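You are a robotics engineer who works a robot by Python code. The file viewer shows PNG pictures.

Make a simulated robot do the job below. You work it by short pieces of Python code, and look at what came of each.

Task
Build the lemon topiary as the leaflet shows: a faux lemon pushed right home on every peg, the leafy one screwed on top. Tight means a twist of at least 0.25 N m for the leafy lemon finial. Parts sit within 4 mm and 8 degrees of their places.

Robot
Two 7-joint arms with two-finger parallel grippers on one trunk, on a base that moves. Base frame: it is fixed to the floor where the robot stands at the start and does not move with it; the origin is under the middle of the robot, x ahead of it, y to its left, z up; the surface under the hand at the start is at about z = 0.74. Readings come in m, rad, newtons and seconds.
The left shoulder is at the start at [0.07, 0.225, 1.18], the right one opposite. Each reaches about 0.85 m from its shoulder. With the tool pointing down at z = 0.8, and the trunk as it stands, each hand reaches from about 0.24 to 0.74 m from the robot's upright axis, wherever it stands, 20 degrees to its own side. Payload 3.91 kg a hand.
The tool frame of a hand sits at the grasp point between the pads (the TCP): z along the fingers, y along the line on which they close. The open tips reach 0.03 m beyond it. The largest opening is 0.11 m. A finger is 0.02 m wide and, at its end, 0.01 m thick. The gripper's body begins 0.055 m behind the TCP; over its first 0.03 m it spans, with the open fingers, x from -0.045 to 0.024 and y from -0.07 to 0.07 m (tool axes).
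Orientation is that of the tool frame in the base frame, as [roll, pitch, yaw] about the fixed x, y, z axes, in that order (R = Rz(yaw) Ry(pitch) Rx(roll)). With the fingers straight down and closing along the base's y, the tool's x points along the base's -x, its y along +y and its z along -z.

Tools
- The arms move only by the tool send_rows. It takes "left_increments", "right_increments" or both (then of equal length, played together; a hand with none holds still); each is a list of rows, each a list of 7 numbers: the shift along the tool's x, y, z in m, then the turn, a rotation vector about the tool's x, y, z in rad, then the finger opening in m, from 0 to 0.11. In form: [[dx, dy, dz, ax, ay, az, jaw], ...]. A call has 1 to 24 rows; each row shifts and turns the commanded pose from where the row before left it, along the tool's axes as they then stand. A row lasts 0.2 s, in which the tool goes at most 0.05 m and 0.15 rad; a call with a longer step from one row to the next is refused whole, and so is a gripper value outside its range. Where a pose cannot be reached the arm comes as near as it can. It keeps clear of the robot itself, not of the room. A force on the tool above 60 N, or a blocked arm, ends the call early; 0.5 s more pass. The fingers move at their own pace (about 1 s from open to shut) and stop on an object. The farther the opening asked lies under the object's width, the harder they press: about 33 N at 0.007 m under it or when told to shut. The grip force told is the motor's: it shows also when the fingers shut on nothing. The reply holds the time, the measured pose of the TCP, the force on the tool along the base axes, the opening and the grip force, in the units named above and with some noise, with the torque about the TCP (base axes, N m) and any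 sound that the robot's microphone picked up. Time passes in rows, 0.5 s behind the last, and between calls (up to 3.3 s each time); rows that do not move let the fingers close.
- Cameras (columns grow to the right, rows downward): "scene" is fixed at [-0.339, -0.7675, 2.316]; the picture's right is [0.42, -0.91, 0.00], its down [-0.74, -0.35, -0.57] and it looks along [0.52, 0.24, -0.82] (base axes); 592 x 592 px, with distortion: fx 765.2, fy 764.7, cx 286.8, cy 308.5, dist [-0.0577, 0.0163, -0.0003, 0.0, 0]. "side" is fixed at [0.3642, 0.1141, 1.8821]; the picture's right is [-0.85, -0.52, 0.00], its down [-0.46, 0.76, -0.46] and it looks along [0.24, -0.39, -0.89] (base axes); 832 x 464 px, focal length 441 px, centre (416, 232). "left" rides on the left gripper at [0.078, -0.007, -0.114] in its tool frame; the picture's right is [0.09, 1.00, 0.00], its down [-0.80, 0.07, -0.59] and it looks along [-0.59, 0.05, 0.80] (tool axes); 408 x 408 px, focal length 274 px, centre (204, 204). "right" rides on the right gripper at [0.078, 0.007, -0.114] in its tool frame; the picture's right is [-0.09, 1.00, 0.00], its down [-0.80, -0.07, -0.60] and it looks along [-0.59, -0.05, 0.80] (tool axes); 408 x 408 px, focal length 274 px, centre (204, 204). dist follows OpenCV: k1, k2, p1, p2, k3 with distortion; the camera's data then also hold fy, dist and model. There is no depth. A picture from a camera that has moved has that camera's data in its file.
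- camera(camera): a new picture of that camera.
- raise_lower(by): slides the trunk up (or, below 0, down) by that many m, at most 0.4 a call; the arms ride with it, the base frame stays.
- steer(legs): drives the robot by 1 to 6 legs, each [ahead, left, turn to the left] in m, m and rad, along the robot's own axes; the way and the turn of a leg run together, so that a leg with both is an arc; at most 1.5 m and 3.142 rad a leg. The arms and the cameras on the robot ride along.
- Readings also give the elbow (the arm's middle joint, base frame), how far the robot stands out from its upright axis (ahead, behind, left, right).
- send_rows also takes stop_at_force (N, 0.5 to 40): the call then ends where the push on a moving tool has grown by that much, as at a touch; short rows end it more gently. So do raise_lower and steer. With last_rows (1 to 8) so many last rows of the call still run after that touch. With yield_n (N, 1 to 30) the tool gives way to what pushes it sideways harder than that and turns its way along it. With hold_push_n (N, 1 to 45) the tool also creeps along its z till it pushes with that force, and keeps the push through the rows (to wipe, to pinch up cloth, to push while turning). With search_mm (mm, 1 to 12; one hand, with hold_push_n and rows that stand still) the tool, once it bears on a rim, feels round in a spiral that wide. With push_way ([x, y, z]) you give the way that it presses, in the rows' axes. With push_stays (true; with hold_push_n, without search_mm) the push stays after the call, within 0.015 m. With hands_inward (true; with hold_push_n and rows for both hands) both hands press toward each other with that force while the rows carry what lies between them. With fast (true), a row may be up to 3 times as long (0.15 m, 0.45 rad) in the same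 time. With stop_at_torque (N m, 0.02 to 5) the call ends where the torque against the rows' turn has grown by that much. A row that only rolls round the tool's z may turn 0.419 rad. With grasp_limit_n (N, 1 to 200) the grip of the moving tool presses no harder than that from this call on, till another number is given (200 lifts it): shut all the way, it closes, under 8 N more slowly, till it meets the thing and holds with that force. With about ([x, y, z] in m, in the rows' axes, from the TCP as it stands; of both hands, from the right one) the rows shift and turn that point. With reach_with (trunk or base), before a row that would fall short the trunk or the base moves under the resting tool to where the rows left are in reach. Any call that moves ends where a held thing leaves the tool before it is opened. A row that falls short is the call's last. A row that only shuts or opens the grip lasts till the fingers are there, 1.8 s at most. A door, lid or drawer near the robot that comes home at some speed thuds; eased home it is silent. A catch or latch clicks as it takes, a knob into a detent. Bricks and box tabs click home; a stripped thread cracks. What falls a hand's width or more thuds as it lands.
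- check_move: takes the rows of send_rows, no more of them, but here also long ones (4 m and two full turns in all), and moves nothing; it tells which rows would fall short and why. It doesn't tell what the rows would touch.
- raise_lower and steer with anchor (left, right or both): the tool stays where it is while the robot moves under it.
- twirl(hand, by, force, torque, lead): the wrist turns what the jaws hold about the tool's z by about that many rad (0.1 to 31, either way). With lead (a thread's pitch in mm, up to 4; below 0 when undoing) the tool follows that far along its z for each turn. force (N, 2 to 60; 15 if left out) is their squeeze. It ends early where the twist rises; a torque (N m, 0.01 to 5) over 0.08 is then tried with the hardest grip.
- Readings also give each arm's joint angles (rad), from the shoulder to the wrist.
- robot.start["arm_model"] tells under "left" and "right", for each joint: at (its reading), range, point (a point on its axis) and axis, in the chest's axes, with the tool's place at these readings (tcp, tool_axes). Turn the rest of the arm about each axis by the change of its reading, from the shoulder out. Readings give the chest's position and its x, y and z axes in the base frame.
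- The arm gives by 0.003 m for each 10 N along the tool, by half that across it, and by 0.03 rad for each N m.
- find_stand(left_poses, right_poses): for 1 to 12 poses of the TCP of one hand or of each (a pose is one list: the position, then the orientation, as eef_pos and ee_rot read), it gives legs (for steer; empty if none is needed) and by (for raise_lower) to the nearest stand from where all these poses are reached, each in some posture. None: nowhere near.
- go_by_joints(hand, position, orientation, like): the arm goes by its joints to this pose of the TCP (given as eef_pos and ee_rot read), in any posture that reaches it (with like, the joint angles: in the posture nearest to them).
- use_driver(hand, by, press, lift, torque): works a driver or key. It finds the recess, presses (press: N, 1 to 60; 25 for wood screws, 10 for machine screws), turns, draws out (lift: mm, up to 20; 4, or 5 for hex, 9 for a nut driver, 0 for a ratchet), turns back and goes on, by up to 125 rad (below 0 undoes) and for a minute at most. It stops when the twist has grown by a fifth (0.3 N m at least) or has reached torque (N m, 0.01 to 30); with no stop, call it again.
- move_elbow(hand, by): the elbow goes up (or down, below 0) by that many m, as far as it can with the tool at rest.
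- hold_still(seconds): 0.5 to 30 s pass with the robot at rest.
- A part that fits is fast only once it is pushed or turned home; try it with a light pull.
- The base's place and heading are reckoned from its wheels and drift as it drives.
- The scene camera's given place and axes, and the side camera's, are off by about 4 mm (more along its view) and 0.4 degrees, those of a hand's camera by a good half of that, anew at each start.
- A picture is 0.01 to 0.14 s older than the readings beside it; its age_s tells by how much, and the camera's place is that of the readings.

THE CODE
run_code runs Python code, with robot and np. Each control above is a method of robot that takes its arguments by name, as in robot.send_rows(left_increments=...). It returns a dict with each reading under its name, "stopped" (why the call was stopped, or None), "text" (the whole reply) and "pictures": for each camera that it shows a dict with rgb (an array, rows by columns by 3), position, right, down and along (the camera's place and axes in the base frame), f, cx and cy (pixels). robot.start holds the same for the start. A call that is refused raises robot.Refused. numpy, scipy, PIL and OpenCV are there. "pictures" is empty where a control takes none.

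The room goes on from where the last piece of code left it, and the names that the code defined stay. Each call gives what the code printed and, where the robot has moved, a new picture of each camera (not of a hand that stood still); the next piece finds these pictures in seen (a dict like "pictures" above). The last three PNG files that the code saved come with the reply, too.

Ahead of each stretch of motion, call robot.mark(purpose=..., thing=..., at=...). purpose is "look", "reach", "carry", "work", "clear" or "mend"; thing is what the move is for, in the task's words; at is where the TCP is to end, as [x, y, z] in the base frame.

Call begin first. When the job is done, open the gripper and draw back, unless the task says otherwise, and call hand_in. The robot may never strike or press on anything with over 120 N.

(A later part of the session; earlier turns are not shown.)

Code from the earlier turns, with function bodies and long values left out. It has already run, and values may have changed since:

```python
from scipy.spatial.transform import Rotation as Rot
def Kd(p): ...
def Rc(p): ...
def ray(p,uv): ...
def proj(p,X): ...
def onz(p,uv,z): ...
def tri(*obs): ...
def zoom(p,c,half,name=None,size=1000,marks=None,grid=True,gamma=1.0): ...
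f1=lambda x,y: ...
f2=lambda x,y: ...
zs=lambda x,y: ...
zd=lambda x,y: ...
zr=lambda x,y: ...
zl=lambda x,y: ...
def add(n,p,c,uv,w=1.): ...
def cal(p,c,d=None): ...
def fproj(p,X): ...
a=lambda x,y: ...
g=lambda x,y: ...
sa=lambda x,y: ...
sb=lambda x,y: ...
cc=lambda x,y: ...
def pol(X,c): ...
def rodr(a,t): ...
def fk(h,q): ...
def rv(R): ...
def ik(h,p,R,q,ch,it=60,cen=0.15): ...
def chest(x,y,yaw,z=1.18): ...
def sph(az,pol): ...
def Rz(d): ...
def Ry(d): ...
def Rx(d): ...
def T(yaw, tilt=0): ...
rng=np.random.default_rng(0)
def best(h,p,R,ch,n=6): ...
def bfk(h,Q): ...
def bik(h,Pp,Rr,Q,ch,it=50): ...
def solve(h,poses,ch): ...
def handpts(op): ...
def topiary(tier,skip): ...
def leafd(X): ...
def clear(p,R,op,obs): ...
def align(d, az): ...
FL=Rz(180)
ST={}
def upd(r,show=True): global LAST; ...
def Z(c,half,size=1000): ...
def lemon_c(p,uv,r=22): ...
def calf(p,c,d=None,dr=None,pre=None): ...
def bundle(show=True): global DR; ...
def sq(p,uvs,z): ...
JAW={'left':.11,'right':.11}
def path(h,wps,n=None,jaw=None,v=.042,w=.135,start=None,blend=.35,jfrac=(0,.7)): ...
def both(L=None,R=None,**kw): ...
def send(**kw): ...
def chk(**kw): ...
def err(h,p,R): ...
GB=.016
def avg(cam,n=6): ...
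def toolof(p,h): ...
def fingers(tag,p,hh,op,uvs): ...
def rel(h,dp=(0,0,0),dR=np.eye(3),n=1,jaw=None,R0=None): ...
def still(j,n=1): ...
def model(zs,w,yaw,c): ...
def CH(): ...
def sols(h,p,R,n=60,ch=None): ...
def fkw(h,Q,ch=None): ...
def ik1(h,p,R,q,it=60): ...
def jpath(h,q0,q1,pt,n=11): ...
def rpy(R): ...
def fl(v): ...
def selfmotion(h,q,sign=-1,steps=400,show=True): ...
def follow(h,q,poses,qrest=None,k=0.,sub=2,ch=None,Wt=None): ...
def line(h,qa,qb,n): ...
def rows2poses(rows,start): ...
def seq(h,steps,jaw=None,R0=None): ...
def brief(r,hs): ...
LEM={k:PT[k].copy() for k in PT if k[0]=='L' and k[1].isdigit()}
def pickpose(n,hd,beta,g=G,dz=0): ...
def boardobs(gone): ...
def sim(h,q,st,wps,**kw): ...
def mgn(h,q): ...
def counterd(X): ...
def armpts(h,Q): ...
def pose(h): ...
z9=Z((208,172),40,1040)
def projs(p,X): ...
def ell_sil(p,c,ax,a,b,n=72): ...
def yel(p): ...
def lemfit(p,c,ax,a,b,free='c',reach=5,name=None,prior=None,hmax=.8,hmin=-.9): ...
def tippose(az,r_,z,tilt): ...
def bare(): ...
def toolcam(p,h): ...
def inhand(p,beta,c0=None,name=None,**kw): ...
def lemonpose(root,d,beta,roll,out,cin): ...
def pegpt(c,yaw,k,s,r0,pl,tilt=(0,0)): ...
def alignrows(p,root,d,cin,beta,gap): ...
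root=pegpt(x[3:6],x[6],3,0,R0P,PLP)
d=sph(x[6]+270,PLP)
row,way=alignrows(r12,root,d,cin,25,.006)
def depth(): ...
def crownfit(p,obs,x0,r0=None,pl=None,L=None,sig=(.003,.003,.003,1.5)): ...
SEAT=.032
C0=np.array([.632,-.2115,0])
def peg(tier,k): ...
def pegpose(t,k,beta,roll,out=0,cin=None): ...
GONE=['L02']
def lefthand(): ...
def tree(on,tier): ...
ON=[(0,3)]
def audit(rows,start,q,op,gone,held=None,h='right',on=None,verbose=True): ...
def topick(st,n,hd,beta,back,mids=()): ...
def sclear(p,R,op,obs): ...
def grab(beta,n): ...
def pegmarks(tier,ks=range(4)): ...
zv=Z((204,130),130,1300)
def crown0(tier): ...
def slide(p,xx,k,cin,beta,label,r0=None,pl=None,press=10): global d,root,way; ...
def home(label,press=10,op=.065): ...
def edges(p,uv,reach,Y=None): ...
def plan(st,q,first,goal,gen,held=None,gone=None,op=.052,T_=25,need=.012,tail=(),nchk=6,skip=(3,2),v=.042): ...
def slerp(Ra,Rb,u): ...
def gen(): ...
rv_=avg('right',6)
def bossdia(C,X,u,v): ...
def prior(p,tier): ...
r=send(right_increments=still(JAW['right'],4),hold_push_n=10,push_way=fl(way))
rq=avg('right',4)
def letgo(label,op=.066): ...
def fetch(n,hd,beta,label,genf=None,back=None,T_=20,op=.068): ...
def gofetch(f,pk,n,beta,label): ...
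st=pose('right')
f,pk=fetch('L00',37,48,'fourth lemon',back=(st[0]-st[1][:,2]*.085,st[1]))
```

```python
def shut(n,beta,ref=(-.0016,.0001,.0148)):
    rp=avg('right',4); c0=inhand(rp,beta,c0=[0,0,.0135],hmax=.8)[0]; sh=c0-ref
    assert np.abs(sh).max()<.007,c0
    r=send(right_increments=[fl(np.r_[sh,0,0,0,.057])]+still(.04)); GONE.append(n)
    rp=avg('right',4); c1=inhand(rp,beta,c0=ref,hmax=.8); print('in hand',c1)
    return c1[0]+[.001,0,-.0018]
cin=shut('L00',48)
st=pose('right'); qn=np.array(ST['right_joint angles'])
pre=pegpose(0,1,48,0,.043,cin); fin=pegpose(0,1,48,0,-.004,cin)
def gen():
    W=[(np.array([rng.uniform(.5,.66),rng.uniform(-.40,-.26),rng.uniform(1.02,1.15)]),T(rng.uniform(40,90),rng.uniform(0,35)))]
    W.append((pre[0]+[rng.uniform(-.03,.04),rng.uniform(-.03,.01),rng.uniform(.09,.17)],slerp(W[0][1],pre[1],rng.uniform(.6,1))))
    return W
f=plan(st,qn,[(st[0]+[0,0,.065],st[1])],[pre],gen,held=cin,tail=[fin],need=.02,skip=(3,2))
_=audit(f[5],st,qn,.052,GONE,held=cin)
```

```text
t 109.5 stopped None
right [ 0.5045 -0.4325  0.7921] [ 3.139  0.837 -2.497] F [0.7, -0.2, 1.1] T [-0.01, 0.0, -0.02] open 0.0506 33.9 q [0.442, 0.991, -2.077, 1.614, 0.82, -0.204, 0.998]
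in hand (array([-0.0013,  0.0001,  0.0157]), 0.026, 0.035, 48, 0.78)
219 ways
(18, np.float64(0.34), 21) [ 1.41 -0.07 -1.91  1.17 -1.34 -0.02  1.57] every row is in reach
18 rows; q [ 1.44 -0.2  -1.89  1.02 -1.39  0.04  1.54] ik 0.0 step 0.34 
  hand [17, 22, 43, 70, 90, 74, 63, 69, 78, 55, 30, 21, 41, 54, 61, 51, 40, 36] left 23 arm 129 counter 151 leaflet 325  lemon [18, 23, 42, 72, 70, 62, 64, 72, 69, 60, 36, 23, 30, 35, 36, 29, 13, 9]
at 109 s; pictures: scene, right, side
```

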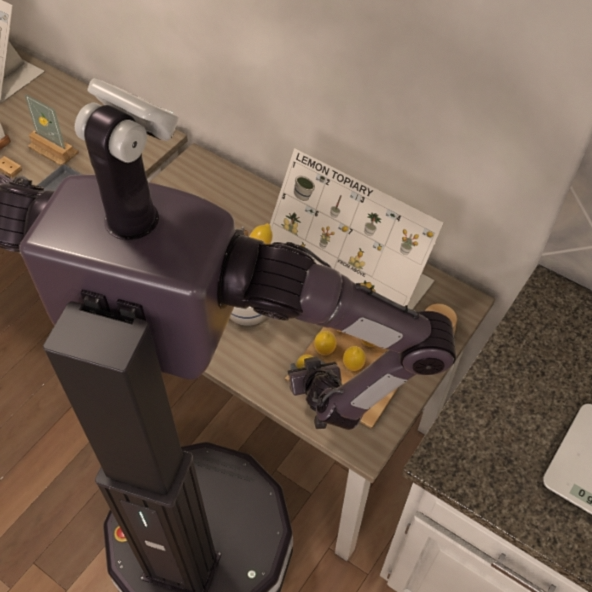

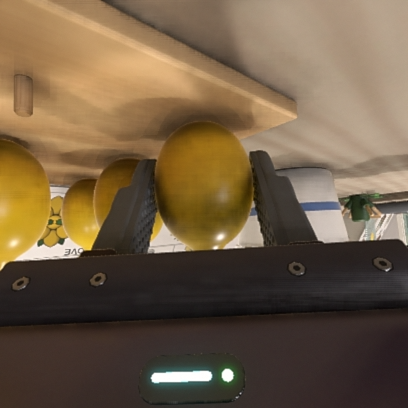

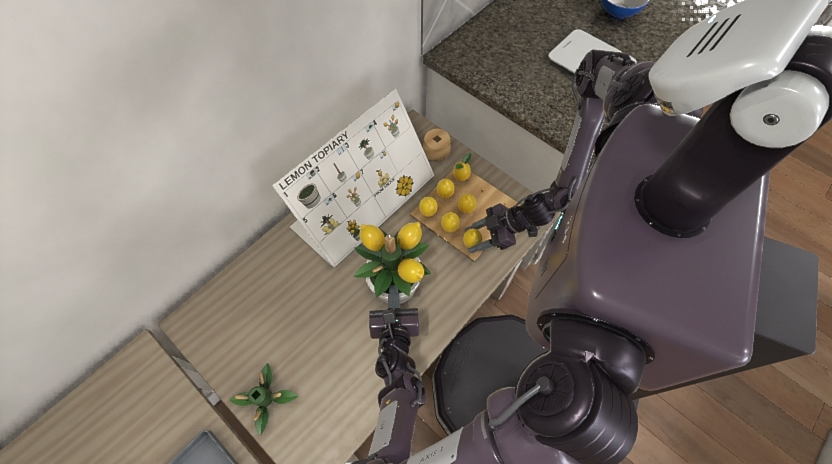

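```python
def carry(f,label,beta,tier,ks):
    global rv_
    robot.mark(purpose='carry',thing=label,at=fl(pre[0]))
    r=send(right_increments=f[5]); err('right',*pre); print(r['left_wrist_force'])
    rv_=avg('right',6); print(inhand(rv_,beta,c0=[0,0,.0135],hmax=.8))
    zoom(rv_,(204,130),130,'a.png',size=1300,marks=proj(calf(rv_,'right'),pegmarks(tier,ks)),gamma=.7)
carry(f,'fourth lemon',48,0,[1])
```

```text
t 113.7 stopped None
right [ 0.6512 -0.113   0.9835] [-3.139 -0.131 -1.744] F [-0.3, -0.1, -0.1] T [-0.03, 0.0, -0.02] open 0.0506 33.1 q [1.595, -0.257, -2.14, 1.117, -1.187, 0.278, 1.702]
right miss mm [ 1.7  1.3 -1.4] deg [ 0.12 -0.12 -0.06]
[-0.5, -1.6, 25.6]
(array([-0.0014,  0.0002,  0.0158]), 0.026, 0.035, 47, 0.73)
at 114 s; pictures: scene, right, side, a.png
```

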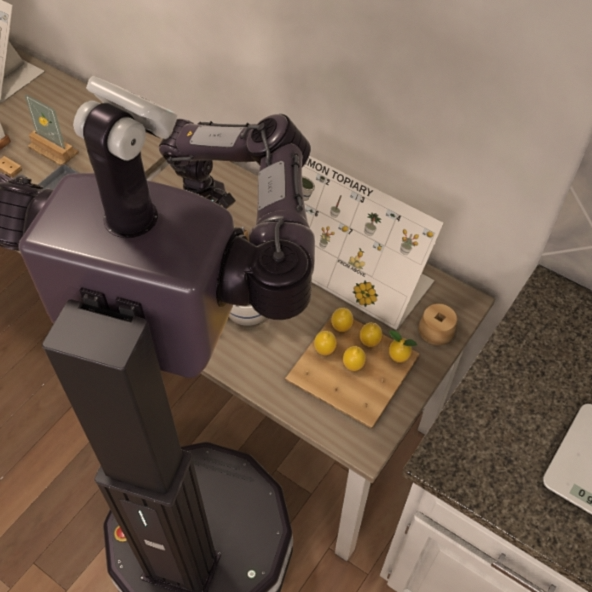

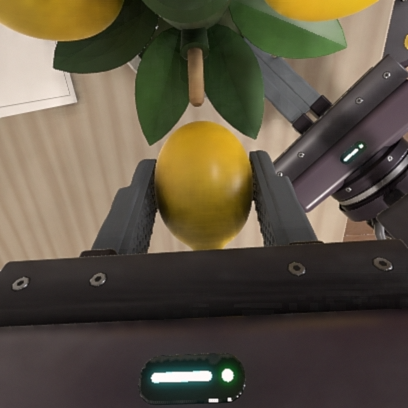

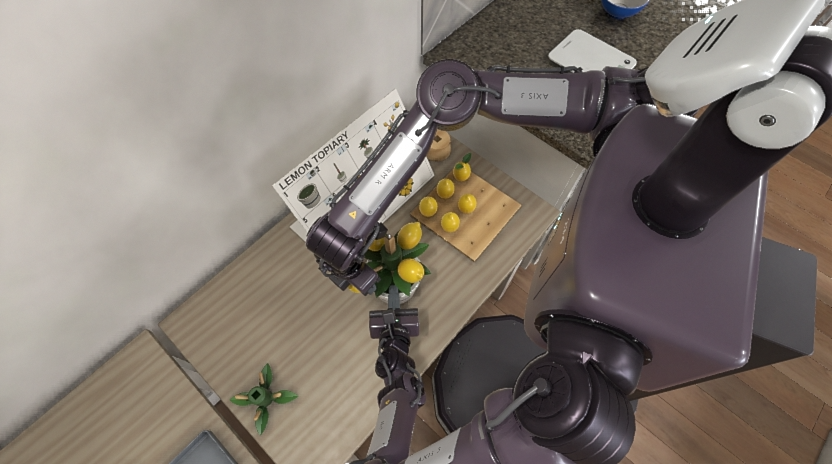

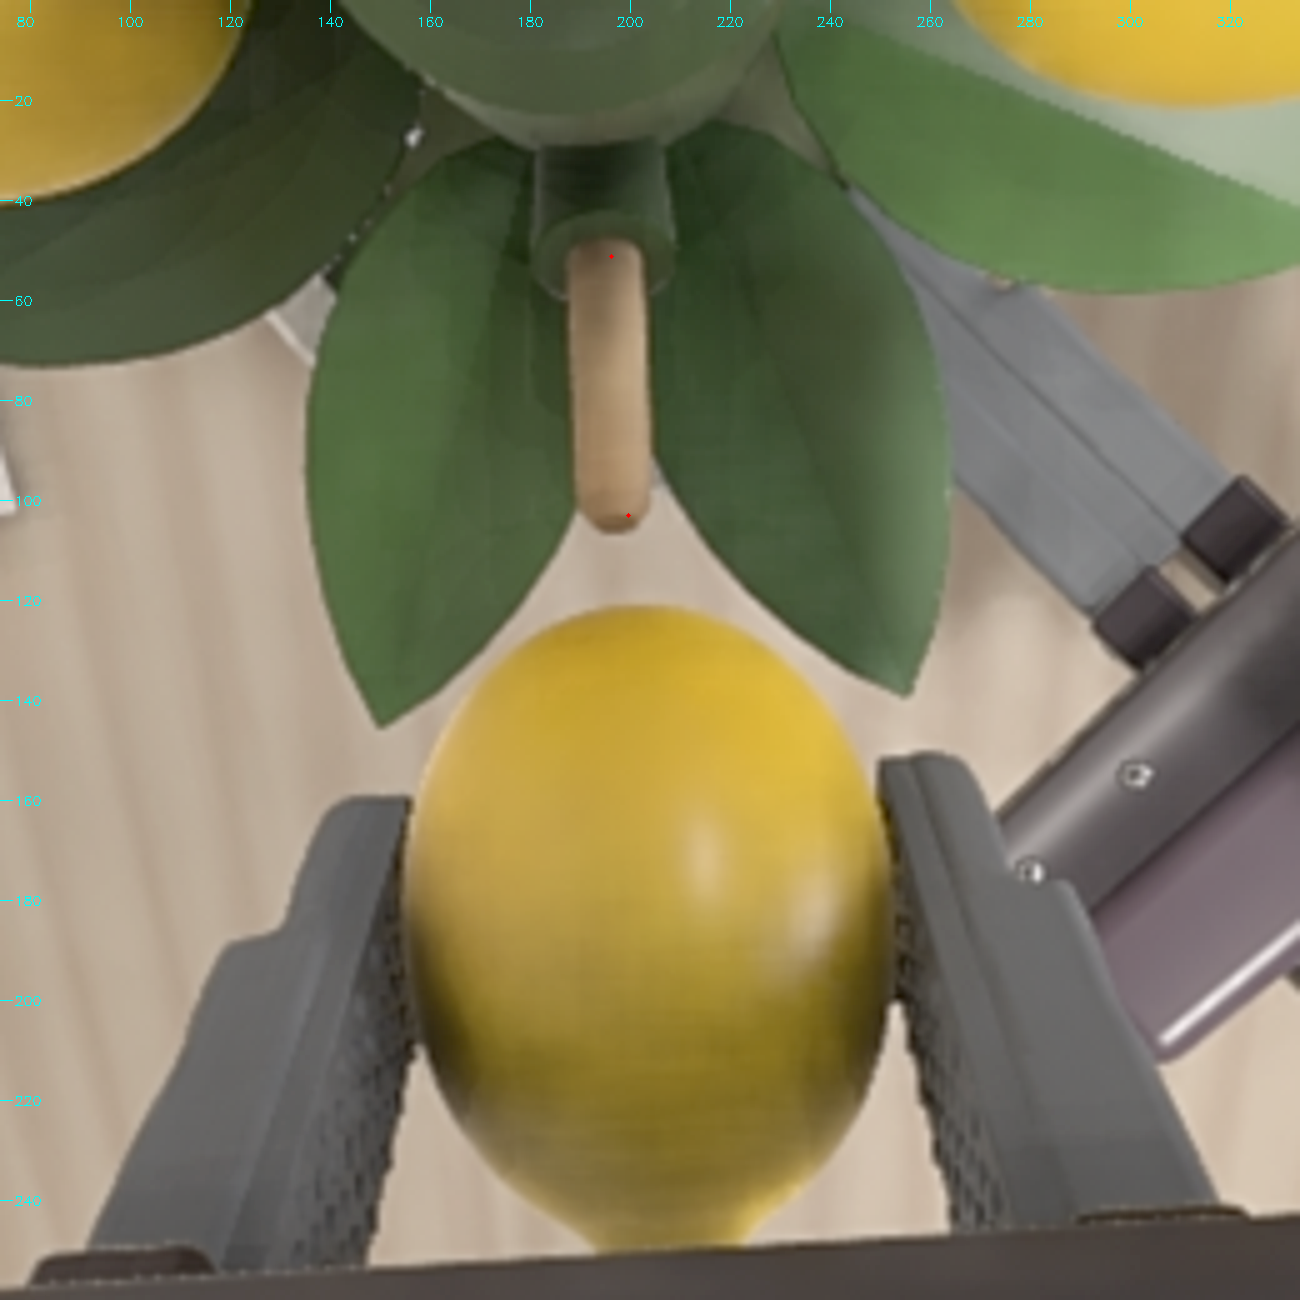

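```python
x0=prior(rv_,0); x0[2]+=.0008; x0[3]=-10.5
xx,fn=crownfit(rv_,[(1,0,zv(603,257)),(1,1,zv(614,524))],x0,sig=(.0015,.0015,.001,1.2)); print(x0,xx,fn)
r=slide(rv_,xx,1,cin,48,'lemon onto the left lower peg')
def seatgap():
    p,R=pose('right'); return (p+R@cin-d*SEAT-root)@d
def pushhome():
    if seatgap()>.008: print('NOT ON THE PEG'); return False
    r=send(right_increments=still(JAW['right'],4),hold_push_n=10,push_way=fl(way)); depth(); print('left F',r['left_wrist_force'])
    rq=avg('right',4); zoom(rq,(200,120),40,'a.png',size=800,gamma=.55); return True
pushhome()
```

```text
[  0.6313  -0.2119   0.9309 -10.5   ] [  0.6321  -0.2113   0.9316 -11.1962] [-0.1  0.9  0.1 -1.   0.5  0.4  0.6 -0.6]
mouth: along 12.1 off axis [-2.   0.9  2.2] turn [-0.8  0.1  0.9]
t 116.2 stopped stopped in row 9 (right hand): the force on the tool changed by as much as was asked; the commanded pose now lies on the row's line, as far along as the tool got
right [ 0.6435 -0.1492  0.9635] [ 3.13  -0.14  -1.756] F [0.0, -0.5, 0.4] T [0.02, -0.02, 0.01] open 0.0506 33.0 q [1.566, -0.152, -2.143, 1.229, -1.161, 0.209, 1.721]
mouth over the seat, mm 0.3 off [-1.2  0.2  0.1] force along -0.2
t 117.2 stopped None
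right [ 0.6443 -0.1506  0.9634] [ 3.132 -0.134 -1.754] F [2.0, 5.0, 10.3] T [-0.04, -0.09, 0.08] open 0.0506 32.5 q [1.567, -0.134, -2.142, 1.251, -1.154, 0.197, 1.723]
mouth over the seat, mm -1.5 off [-0.8 -0.1  0.4] force along 10.2
left F [-0.4, -1.8, 24.5]
at 117 s; pictures: scene, right, side, a.png
```

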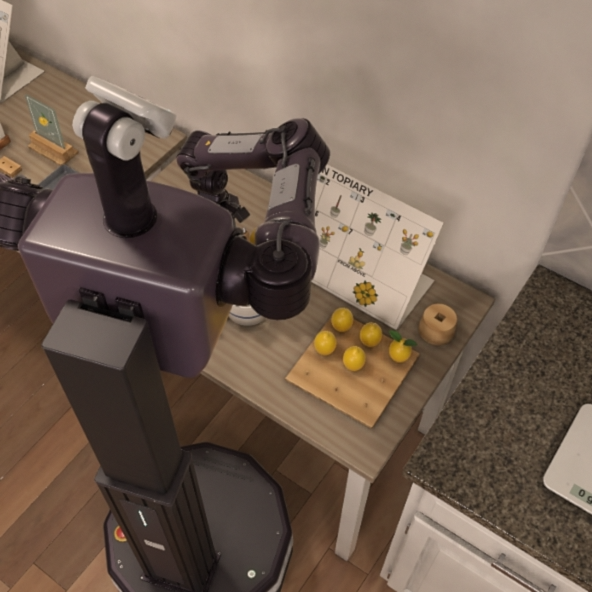

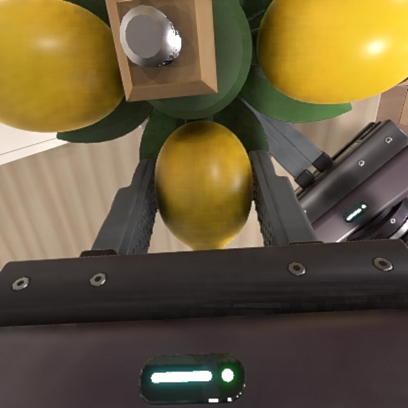

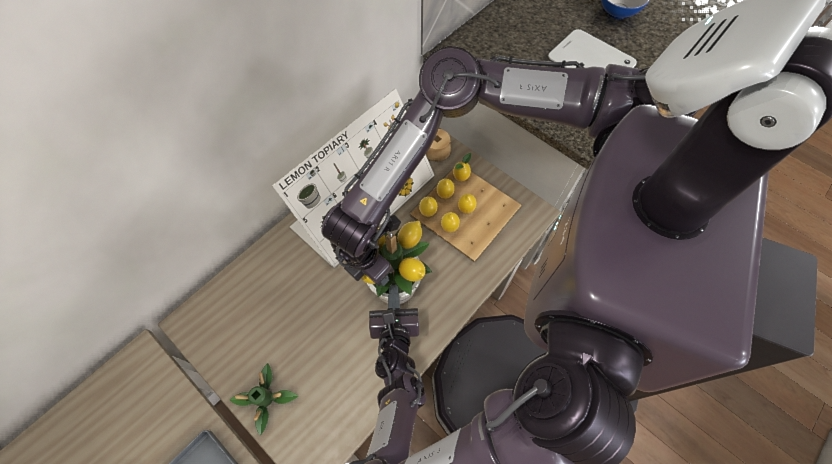

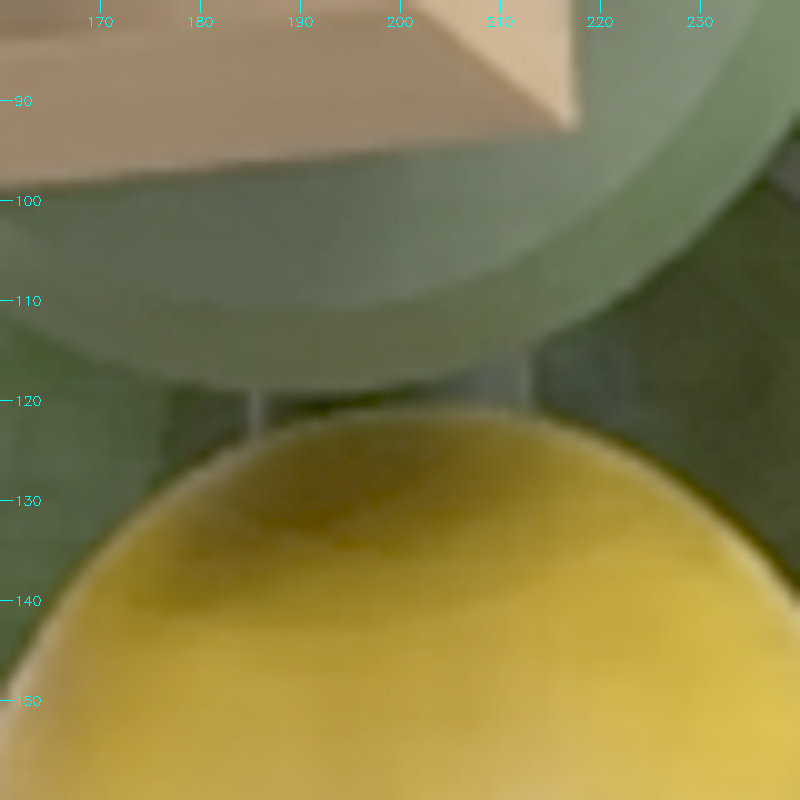

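```python
letgo('fourth lemon'); ON.append((0,1))
st=pose('right'); qn=np.array(ST['right_joint angles'])
pk=pickpose('L11',37,42)
def gen(): return [(np.array([rng.uniform(.58,.7),rng.uniform(-.33,-.2),rng.uniform(1.08,1.16)]),slerp(st[1],pk[1],rng.uniform(.1,.5)))]
f,pk=fetch('L11',37,42,'fifth lemon',genf=gen,back=(st[0]-st[1][:,2]*.125,st[1]))
SM=np.array([.7466,.1995,0]); RM=T(-10.7,33)@FL; pM=SM+[0,0,.793]-RM[:,2]*GB
pl0,Rl0=pose('left')
WL=[(pl0+[0,0,.022]-Rl0[:,2]*.03,Rl0),(pl0+[0,0,.02]-Rl0[:,2]*.11,Rl0),(np.array([.64,.12,.94]),T(-25,42)@FL),(pM+[0,0,.06],RM)]
rowsL=path('left',WL,n=len(f[5]),start=(pl0-[0,0,.008],Rl0))
for i,row in enumerate(rowsL): row[6]=0. if i<6 else .064
Ps=rows2poses(rowsL,(pl0-[0,0,.008],Rl0)); Q,e=follow('left',ST['left_joint angles'],Ps); print(np.round(Q[-1],2),e.max())
print([round(sclear(p,R,row[6],tree(ON,0))*1000) for (p,R),row in zip(Ps,rowsL)]); print(np.round([p for p,_ in Ps],3))
mv=dict(left_increments=rowsL,right_increments=f[5]); c=chk(**mv)
for hd in(-10.7,-100.7):
    Rp=T(hd,33)@FL; tg=C0+[0,0,1.113]-Rp[:,2]*GB
    Q2,e,_=sim('left',Q[-1],WL[-1],[(pM,RM),(pM+[0,0,.1],RM),(np.array([.64,-.05,1.14]),Rp),(tg,Rp),(tg-[0,0,.095],Rp)]); print(hd,len(Q2),np.round(Q2[-1],2),e.max().round(4),min(mgn('left',q) for q in Q2).round(2))
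```

```text
t 118.0 stopped None
right [ 0.6429 -0.154   0.9603] [ 3.132 -0.134 -1.754] F [0.7, 0.0, 0.4] T [0.03, -0.01, -0.03] open 0.0655 0.0 q [1.564, -0.133, -2.143, 1.255, -1.152, 0.19, 1.724]
248 ways
(19, np.float64(0.25), 26) [ 0.9   1.04 -2.49  1.51  0.69 -0.13  1.33] every row is in reach
19 rows; q [ 0.9   1.04 -2.49  1.51  0.69 -0.13  1.33] ik 0.0 step 0.25 
  hand [7, 12, 36, 53, 38, 26, 27, 47, 38, 35, 52, 78, 86, 66, 56, 54, 32, 18, 14] left 14 arm 87 counter 114 leaflet 261 
[ 1.13  0.91 -1.95  1.16 -0.22  0.02 -1.57] 2.332563222642505e-10
[-9, -4, 15, 16, 34, 55, 74, 79, 94, 117, 144, 171, 198, 212, 223, 236, 247, 254, 256]
[[ 0.589 -0.146  0.855]
 [ 0.585 -0.141  0.865]
 [ 0.579 -0.131  0.882]
 [ 0.566 -0.113  0.898]
 [ 0.549 -0.088  0.91 ]
 [ 0.54  -0.062  0.919]
 [ 0.55  -0.034  0.923]
 [ 0.566 -0.006  0.926]
 [ 0.583  0.022  0.929]
 [ 0.599  0.05   0.932]
 [ 0.615  0.077  0.935]
 [ 0.632  0.104  0.935]
 [ 0.652  0.127  0.928]
 [ 0.672  0.147  0.916]
 [ 0.694  0.165  0.899]
 [ 0.713  0.181  0.885]
 [ 0.727  0.192  0.875]
 [ 0.735  0.199  0.868]
 [ 0.738  0.201  0.866]]
every row is in reach
-10.7 21 [ 1.46  0.29 -1.88  1.96 -1.13 -0.78 -0.31] 0.0 0.1
-100.7 24 [ 1.56  0.49 -1.96  1.69 -0.72  0.31 -2.21] 0.0 0.52
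at 118 s; pictures: scene, right, side
```

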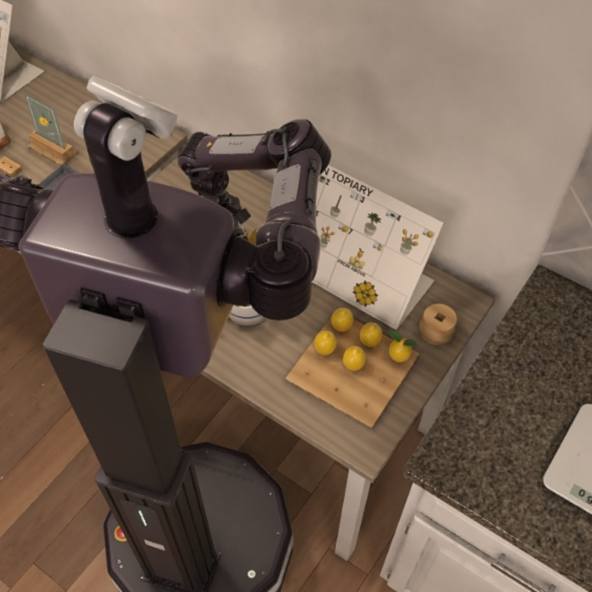

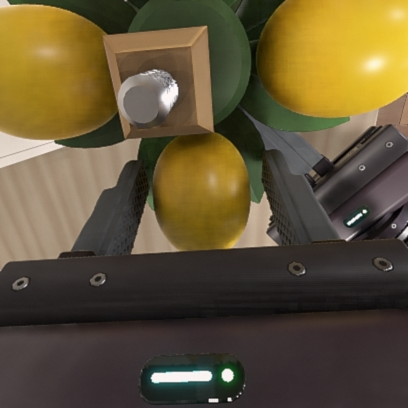

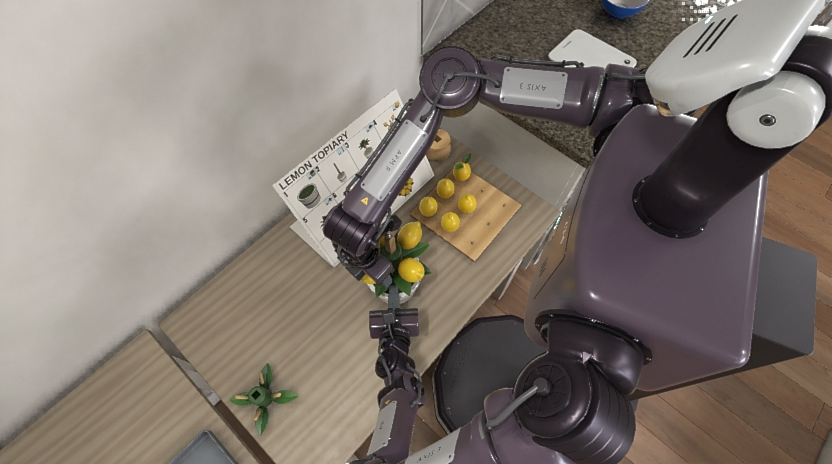

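```python
s1=(pl0+[0,0,.009],Rl0)
WL=[(s1[0]-Rl0[:,2]*.11,Rl0),(np.array([.64,.12,.94]),T(-25,42)@FL),(pM+[0,0,.065],RM)]
rowsL=seq('left',[(0,0,.009)]*2,R0=Rl0)+path('left',WL,n=len(f[5])-2,start=s1)
for i,row in enumerate(rowsL): row[6]=0. if i<7 else .064
mv=dict(left_increments=rowsL,right_increments=f[5]); c=chk(**mv)
if 'every row is in reach' in c['text']:
    robot.mark(purpose='reach',thing='small leaf crown (left hand), fifth lemon (right hand)',at=fl(pM))
    r=send(**mv); err('left',*WL[-1]); err('right',*pk)
    l20=avg('left',5); L20=calf(l20,'left'); zoom(l20,(204,160),110,'a.png',size=1320,marks=proj(L20,[SM+[0,0,.8079]]),gamma=.8)
```

```text
every row is in reach
t 122.3 stopped None
left [0.7376 0.2012 0.8733] [-3.119 -0.55  -0.2  ] F [0.6, 0.7, -0.1] T [-0.03, 0.0, -0.01] open 0.064 0.2 q [1.148, 0.941, -1.929, 1.199, -0.279, -0.009, -1.588]
right [ 0.5723 -0.5215  0.7938] [-3.141  0.73  -2.498] F [0.7, 0.3, -0.5] T [0.0, 0.02, -0.01] open 0.0677 0.0 q [0.71, 1.147, -2.18, 1.562, 0.569, -0.082, 1.196]
left miss mm [-0.7  1.   2. ] deg [ 1.4   1.24 -0.08]
right miss mm [ 0.1 -0.2  1.8] deg [-0.11  0.09 -0.12]
at 122 s; pictures: scene, right, left, side, a.png
```

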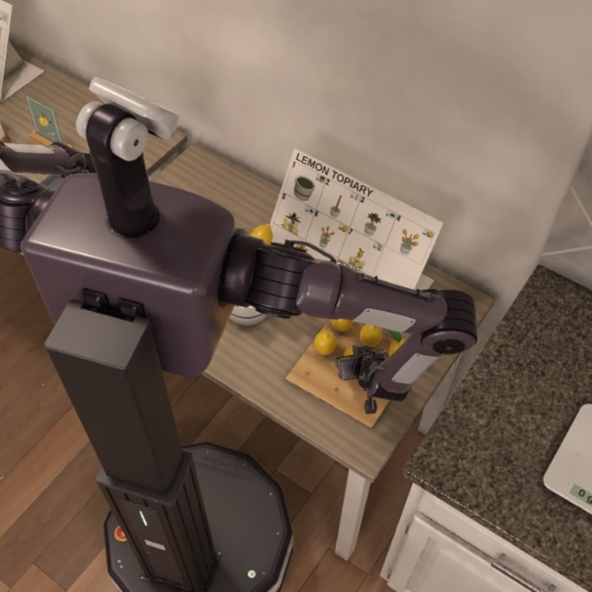

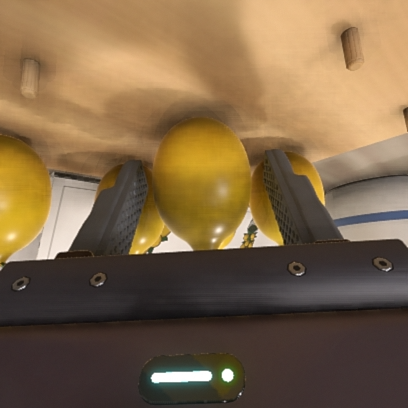

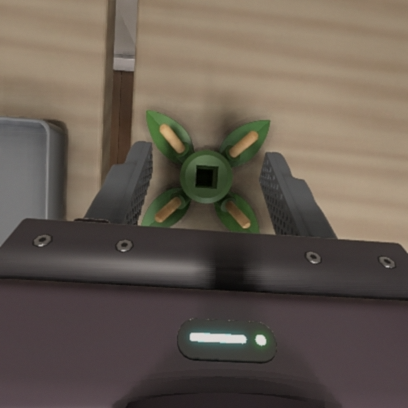

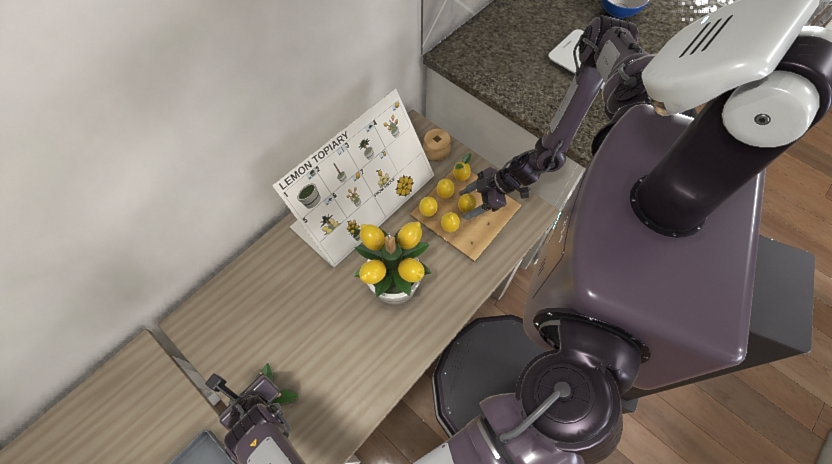

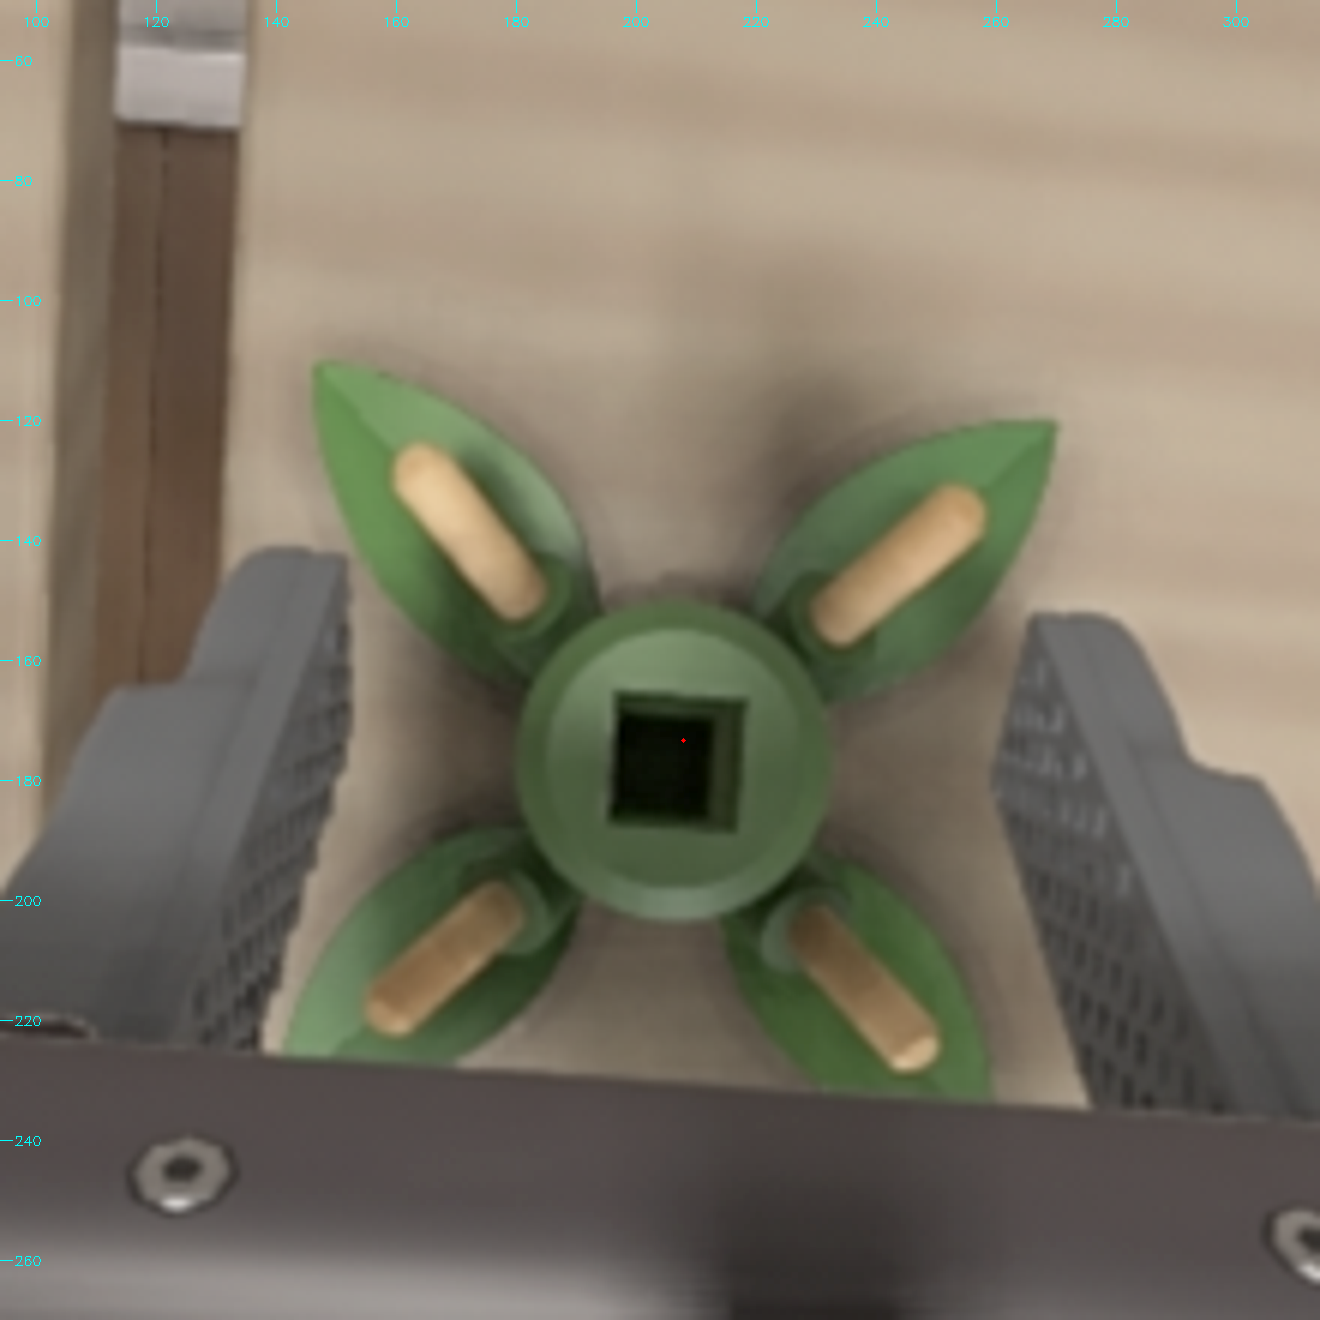

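```python
z20=Z((204,160),110,1320)
cn,ws,an,am=sq(L20,[z20(*u) for u in[(615,690),(749,699),(738,834),(607,825)]],.8079); print(cn,ws,an,am)
print('peg az',[round(np.degrees(np.arctan2(*(onz(L20,z20(*u),.797)-cn)[1::-1])),1) for u in[(419,466),(964,508),(912,1050),(390,1015)]])
pt,Rt=toolof(l20,'left'); p0,R0=pose('left')
SM=cn*[1,1,0]+(p0-pt)*[1,1,0]; RM=T(-11,33)@FL; pM=SM+[0,0,.793]-RM[:,2]*GB
robot.mark(purpose='reach',thing='small leaf crown',at=fl(pM))
r=send(left_increments=path('left',[(pM,RM)],v=.02)); err('left',pM,RM)
l21=avg('left',5); L21=calf(l21,'left'); zoom(l21,(204,160),110,'a.png',size=1320,gamma=.7)
```

```text
[0.744  0.2006 0.8079] [16.6 16.5 16.6 16.3] [-10.1 -10.3 -10.9 -10.5] -10.4
peg az [np.float64(34.4), np.float64(-55.3), np.float64(-146.7), np.float64(124.9)]
t 123.8 stopped None
left [0.7366 0.201  0.8085] [-3.14  -0.574 -0.193] F [-0.1, 0.0, 0.6] T [0.04, 0.02, 0.02] open 0.064 0.0 q [0.981, 0.789, -1.915, 0.941, -0.129, 0.089, -1.585]
left miss mm [-0.4 -0.3  1.6] deg [ 0.07  0.07 -0.02]
at 124 s; pictures: scene, left, side, a.png
```

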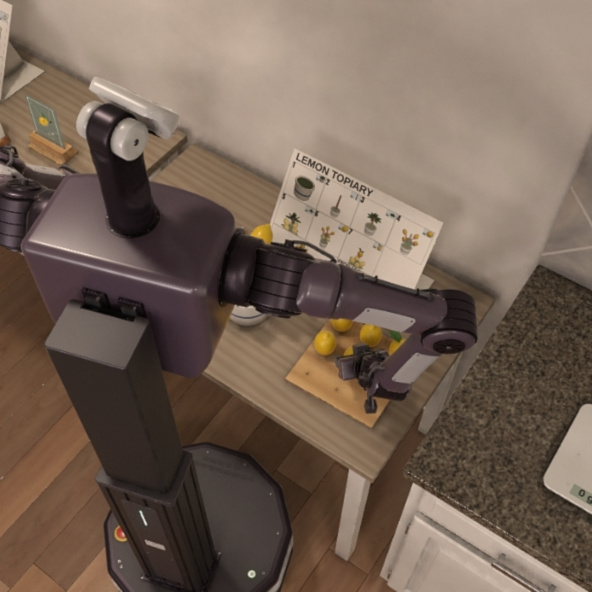

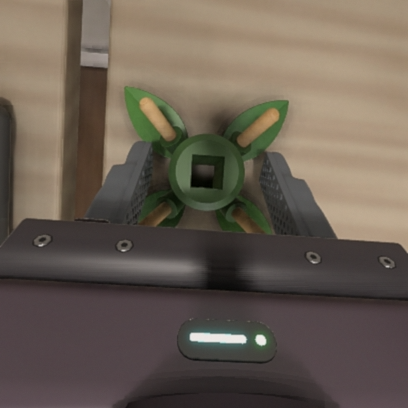

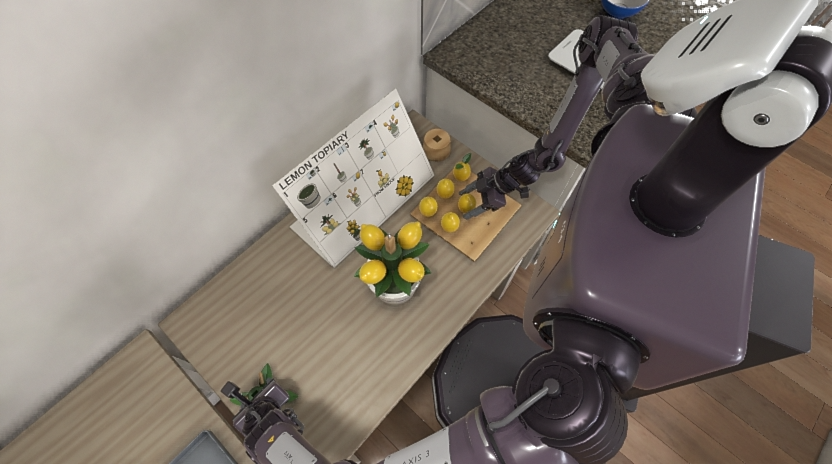

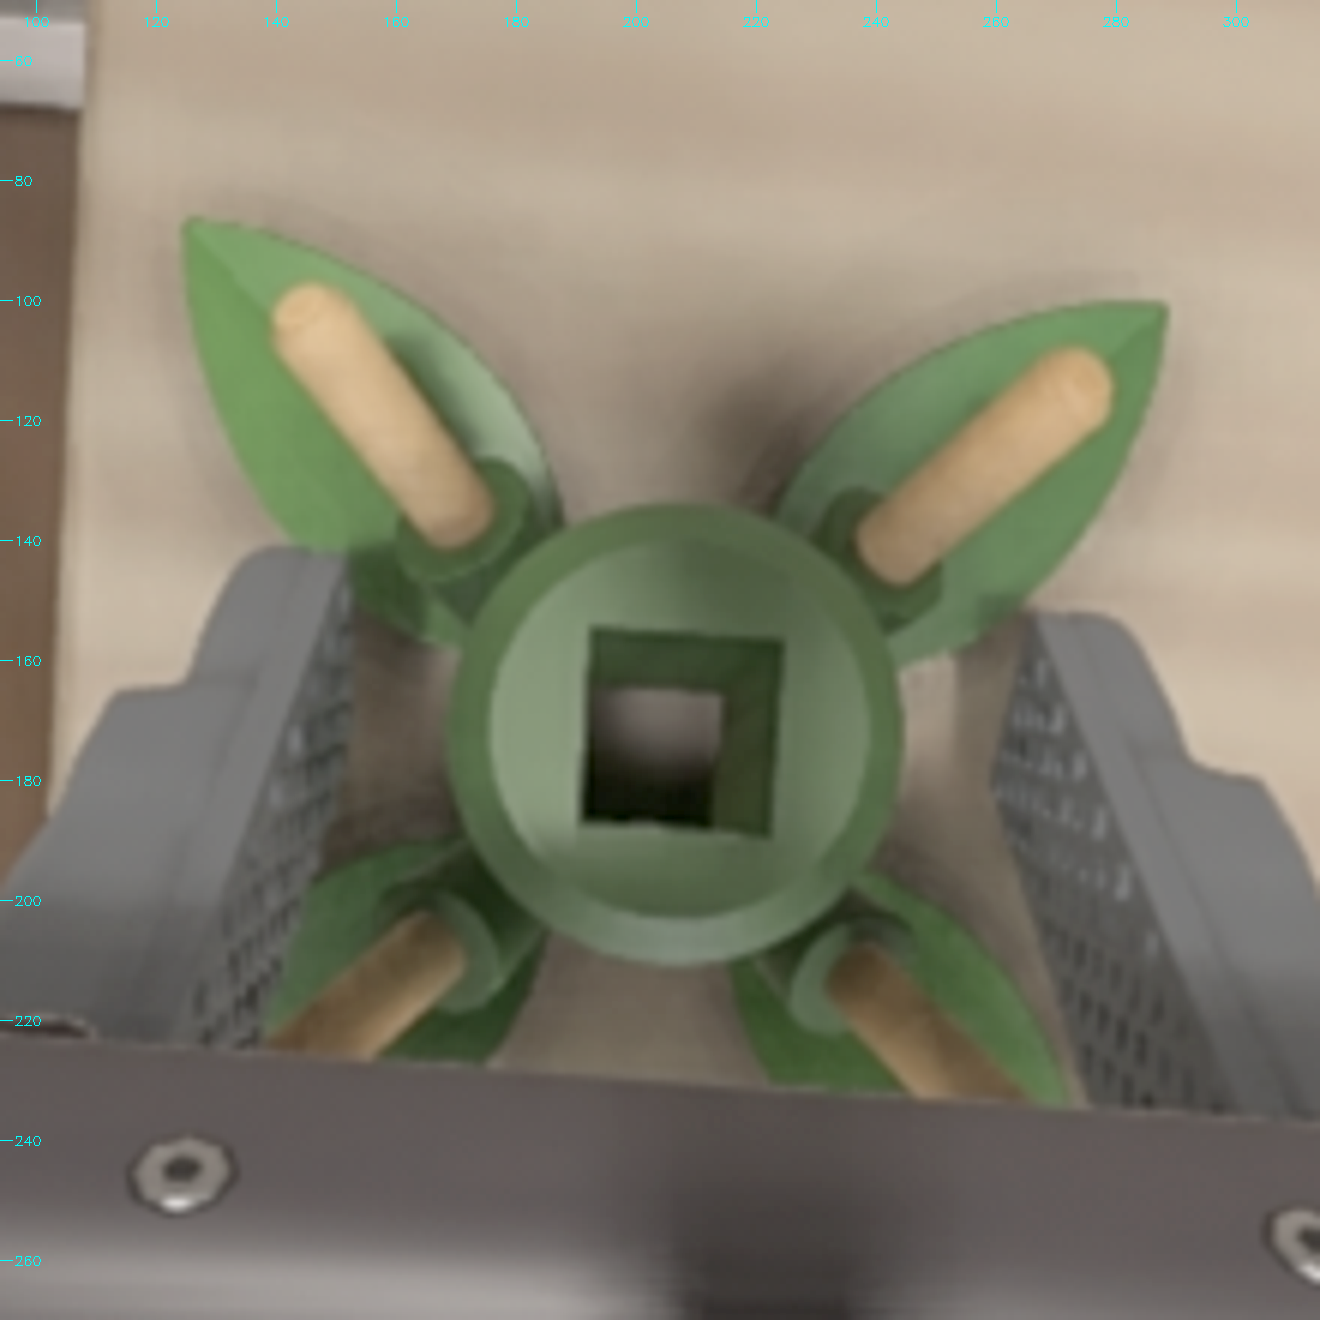

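```python
r=send(left_increments=still(.028)); l22=avg('left',4)
pg,Rg=pose('left'); RT_=T(-101,33)@FL; tgt=np.array([.633,-.2114,1.114])-RT_[:,2]*GB
rows=path('left',[(pg+[0,0,.08],Rg),(np.array([.665,-.04,1.13]),T(-80,33)@FL),(tgt+[0,.03,.012],RT_),(tgt,RT_)],v=.04); print(len(rows)); c=chk(left_increments=rows)
print(np.round([p+R[:,2]*GB-[0,0,.052] for p,R in rows2poses(rows,(pg,Rg))],3))
if 'every row is in reach' in c['text']:
    robot.mark(purpose='carry',thing='small leaf crown',at=fl(tgt))
    r=send(left_increments=rows); err('left',tgt,RT_)
    l23=avg('left',6); L23=calf(l23,'left'); zoom(l23,(208,172),40,'a.png',size=1040,gamma=.6)
```

```text
t 124.8 stopped None
left [0.7365 0.2012 0.8086] [-3.14  -0.574 -0.191] F [0.3, 0.1, -0.1] T [0.0, 0.01, 0.02] open 0.0389 33.0 q [0.981, 0.789, -1.915, 0.941, -0.131, 0.089, -1.585]
18
every row is in reach
[[ 0.744  0.2    0.75 ]
 [ 0.744  0.2    0.771]
 [ 0.744  0.199  0.805]
 [ 0.739  0.183  0.838]
 [ 0.731  0.155  0.865]
 [ 0.722  0.127  0.892]
 [ 0.714  0.099  0.92 ]
 [ 0.705  0.071  0.947]
 [ 0.696  0.044  0.974]
 [ 0.688  0.016  1.001]
 [ 0.679 -0.012  1.028]
 [ 0.67  -0.041  1.051]
 [ 0.66  -0.075  1.065]
 [ 0.65  -0.113  1.069]
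 [ 0.641 -0.152  1.072]
 [ 0.633 -0.185  1.072]
 [ 0.633 -0.205  1.065]
 [ 0.633 -0.211  1.062]]
t 129.0 stopped None
left [ 0.635  -0.2038  1.1288] [ 3.14  -0.572 -1.76 ] F [-0.2, 0.7, 0.1] T [-0.01, 0.01, 0.0] open 0.0389 33.3 q [1.717, 0.569, -1.827, 1.826, -0.878, 0.394, -2.096]
left miss mm [ 0.2 -0.8  1.4] deg [0.3  0.02 0.11]
at 129 s; pictures: scene, left, side, a.png
```

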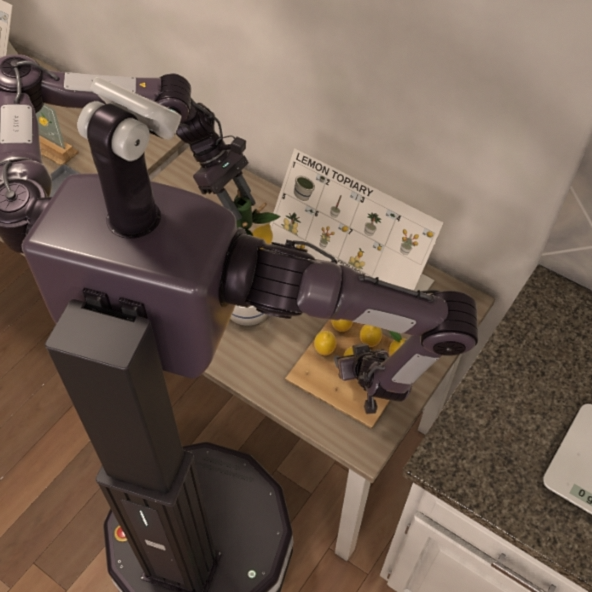

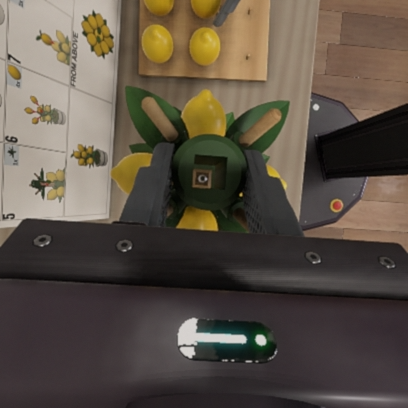

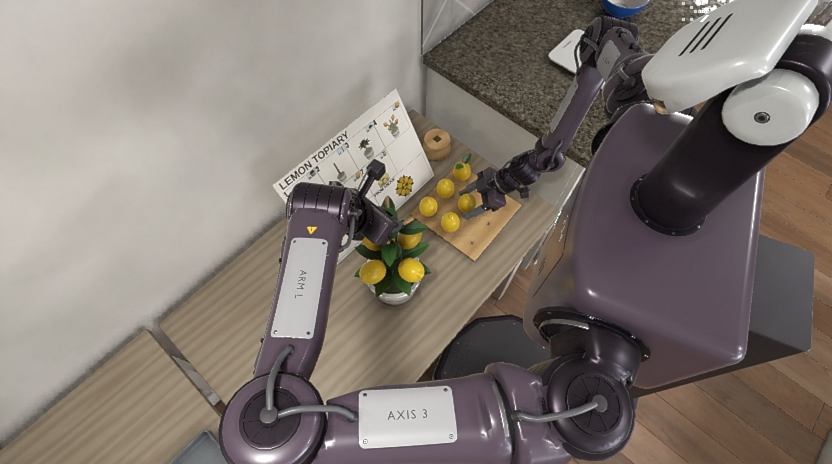

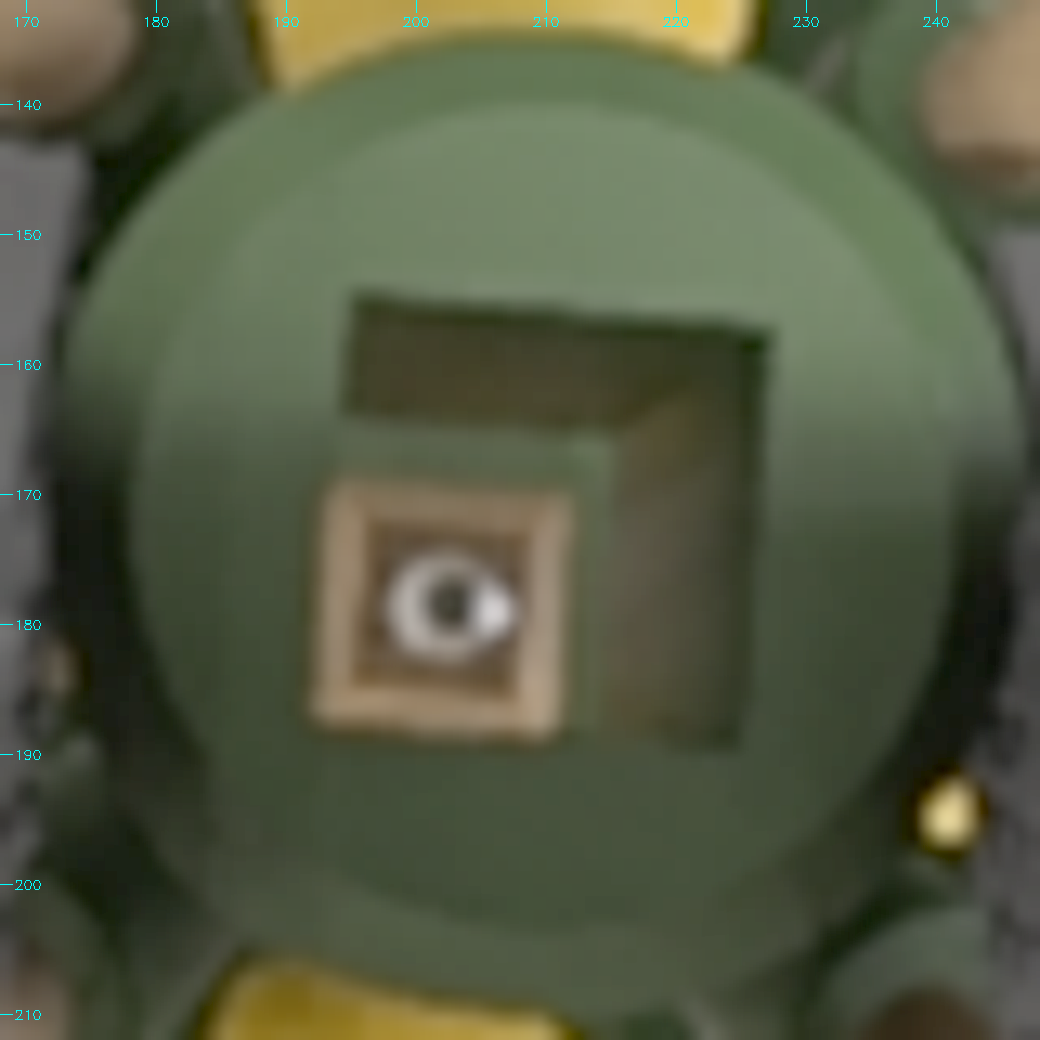

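```python
pt,Rt=toolof(l23,'left'); dz=pose('left')[0][2]-pg[2]; print(dz)
top=sq(L23,[z9(*u) for u in[(350,292),(778,329),(742,752),(310,722)]],.8079+dz); print('bore top',top)
bb=onz(L23,z9(615,436),.741+dz)+sph(top[3]+45,90)*.0163/np.sqrt(2); print('bore bottom',bb)
stud=onz(L23,z9(448,605),1.045); st_=onz(L23,z9(575,488),1.028)+sph(-10+45,90)*.016/np.sqrt(2); print('stud',stud,st_)
a_,b_=[onz(L23,z9(*u),1.028) for u in[(330,474),(575,488)]]; c_=onz(L23,z9(560,742),1.028); ys=[(np.degrees(np.arctan2(*(v)[1::-1]))+45)%90-45 for v in(b_-a_,c_-b_)]; print(ys)
off=(stud+st_)/2-(bb+top[0])/2; print(off)
```

```text
0.3206650448557711
bore top (array([ 0.6327, -0.2124,  1.1286]), array([16.5, 16.6, 16.4, 16.8]), array([-12.2, -11.3, -11.2, -10.7]), np.float64(-11.3))
bore bottom [ 0.6329 -0.2129  1.0617]
stud [ 0.6332 -0.211   1.045 ] [ 0.6324 -0.2115  1.028 ]
[np.float64(-9.751548917262255), np.float64(-9.933923299368132)]
[ 0.      0.0014 -0.0586]
at 129 s; pictures: none, as the robot has not moved
```

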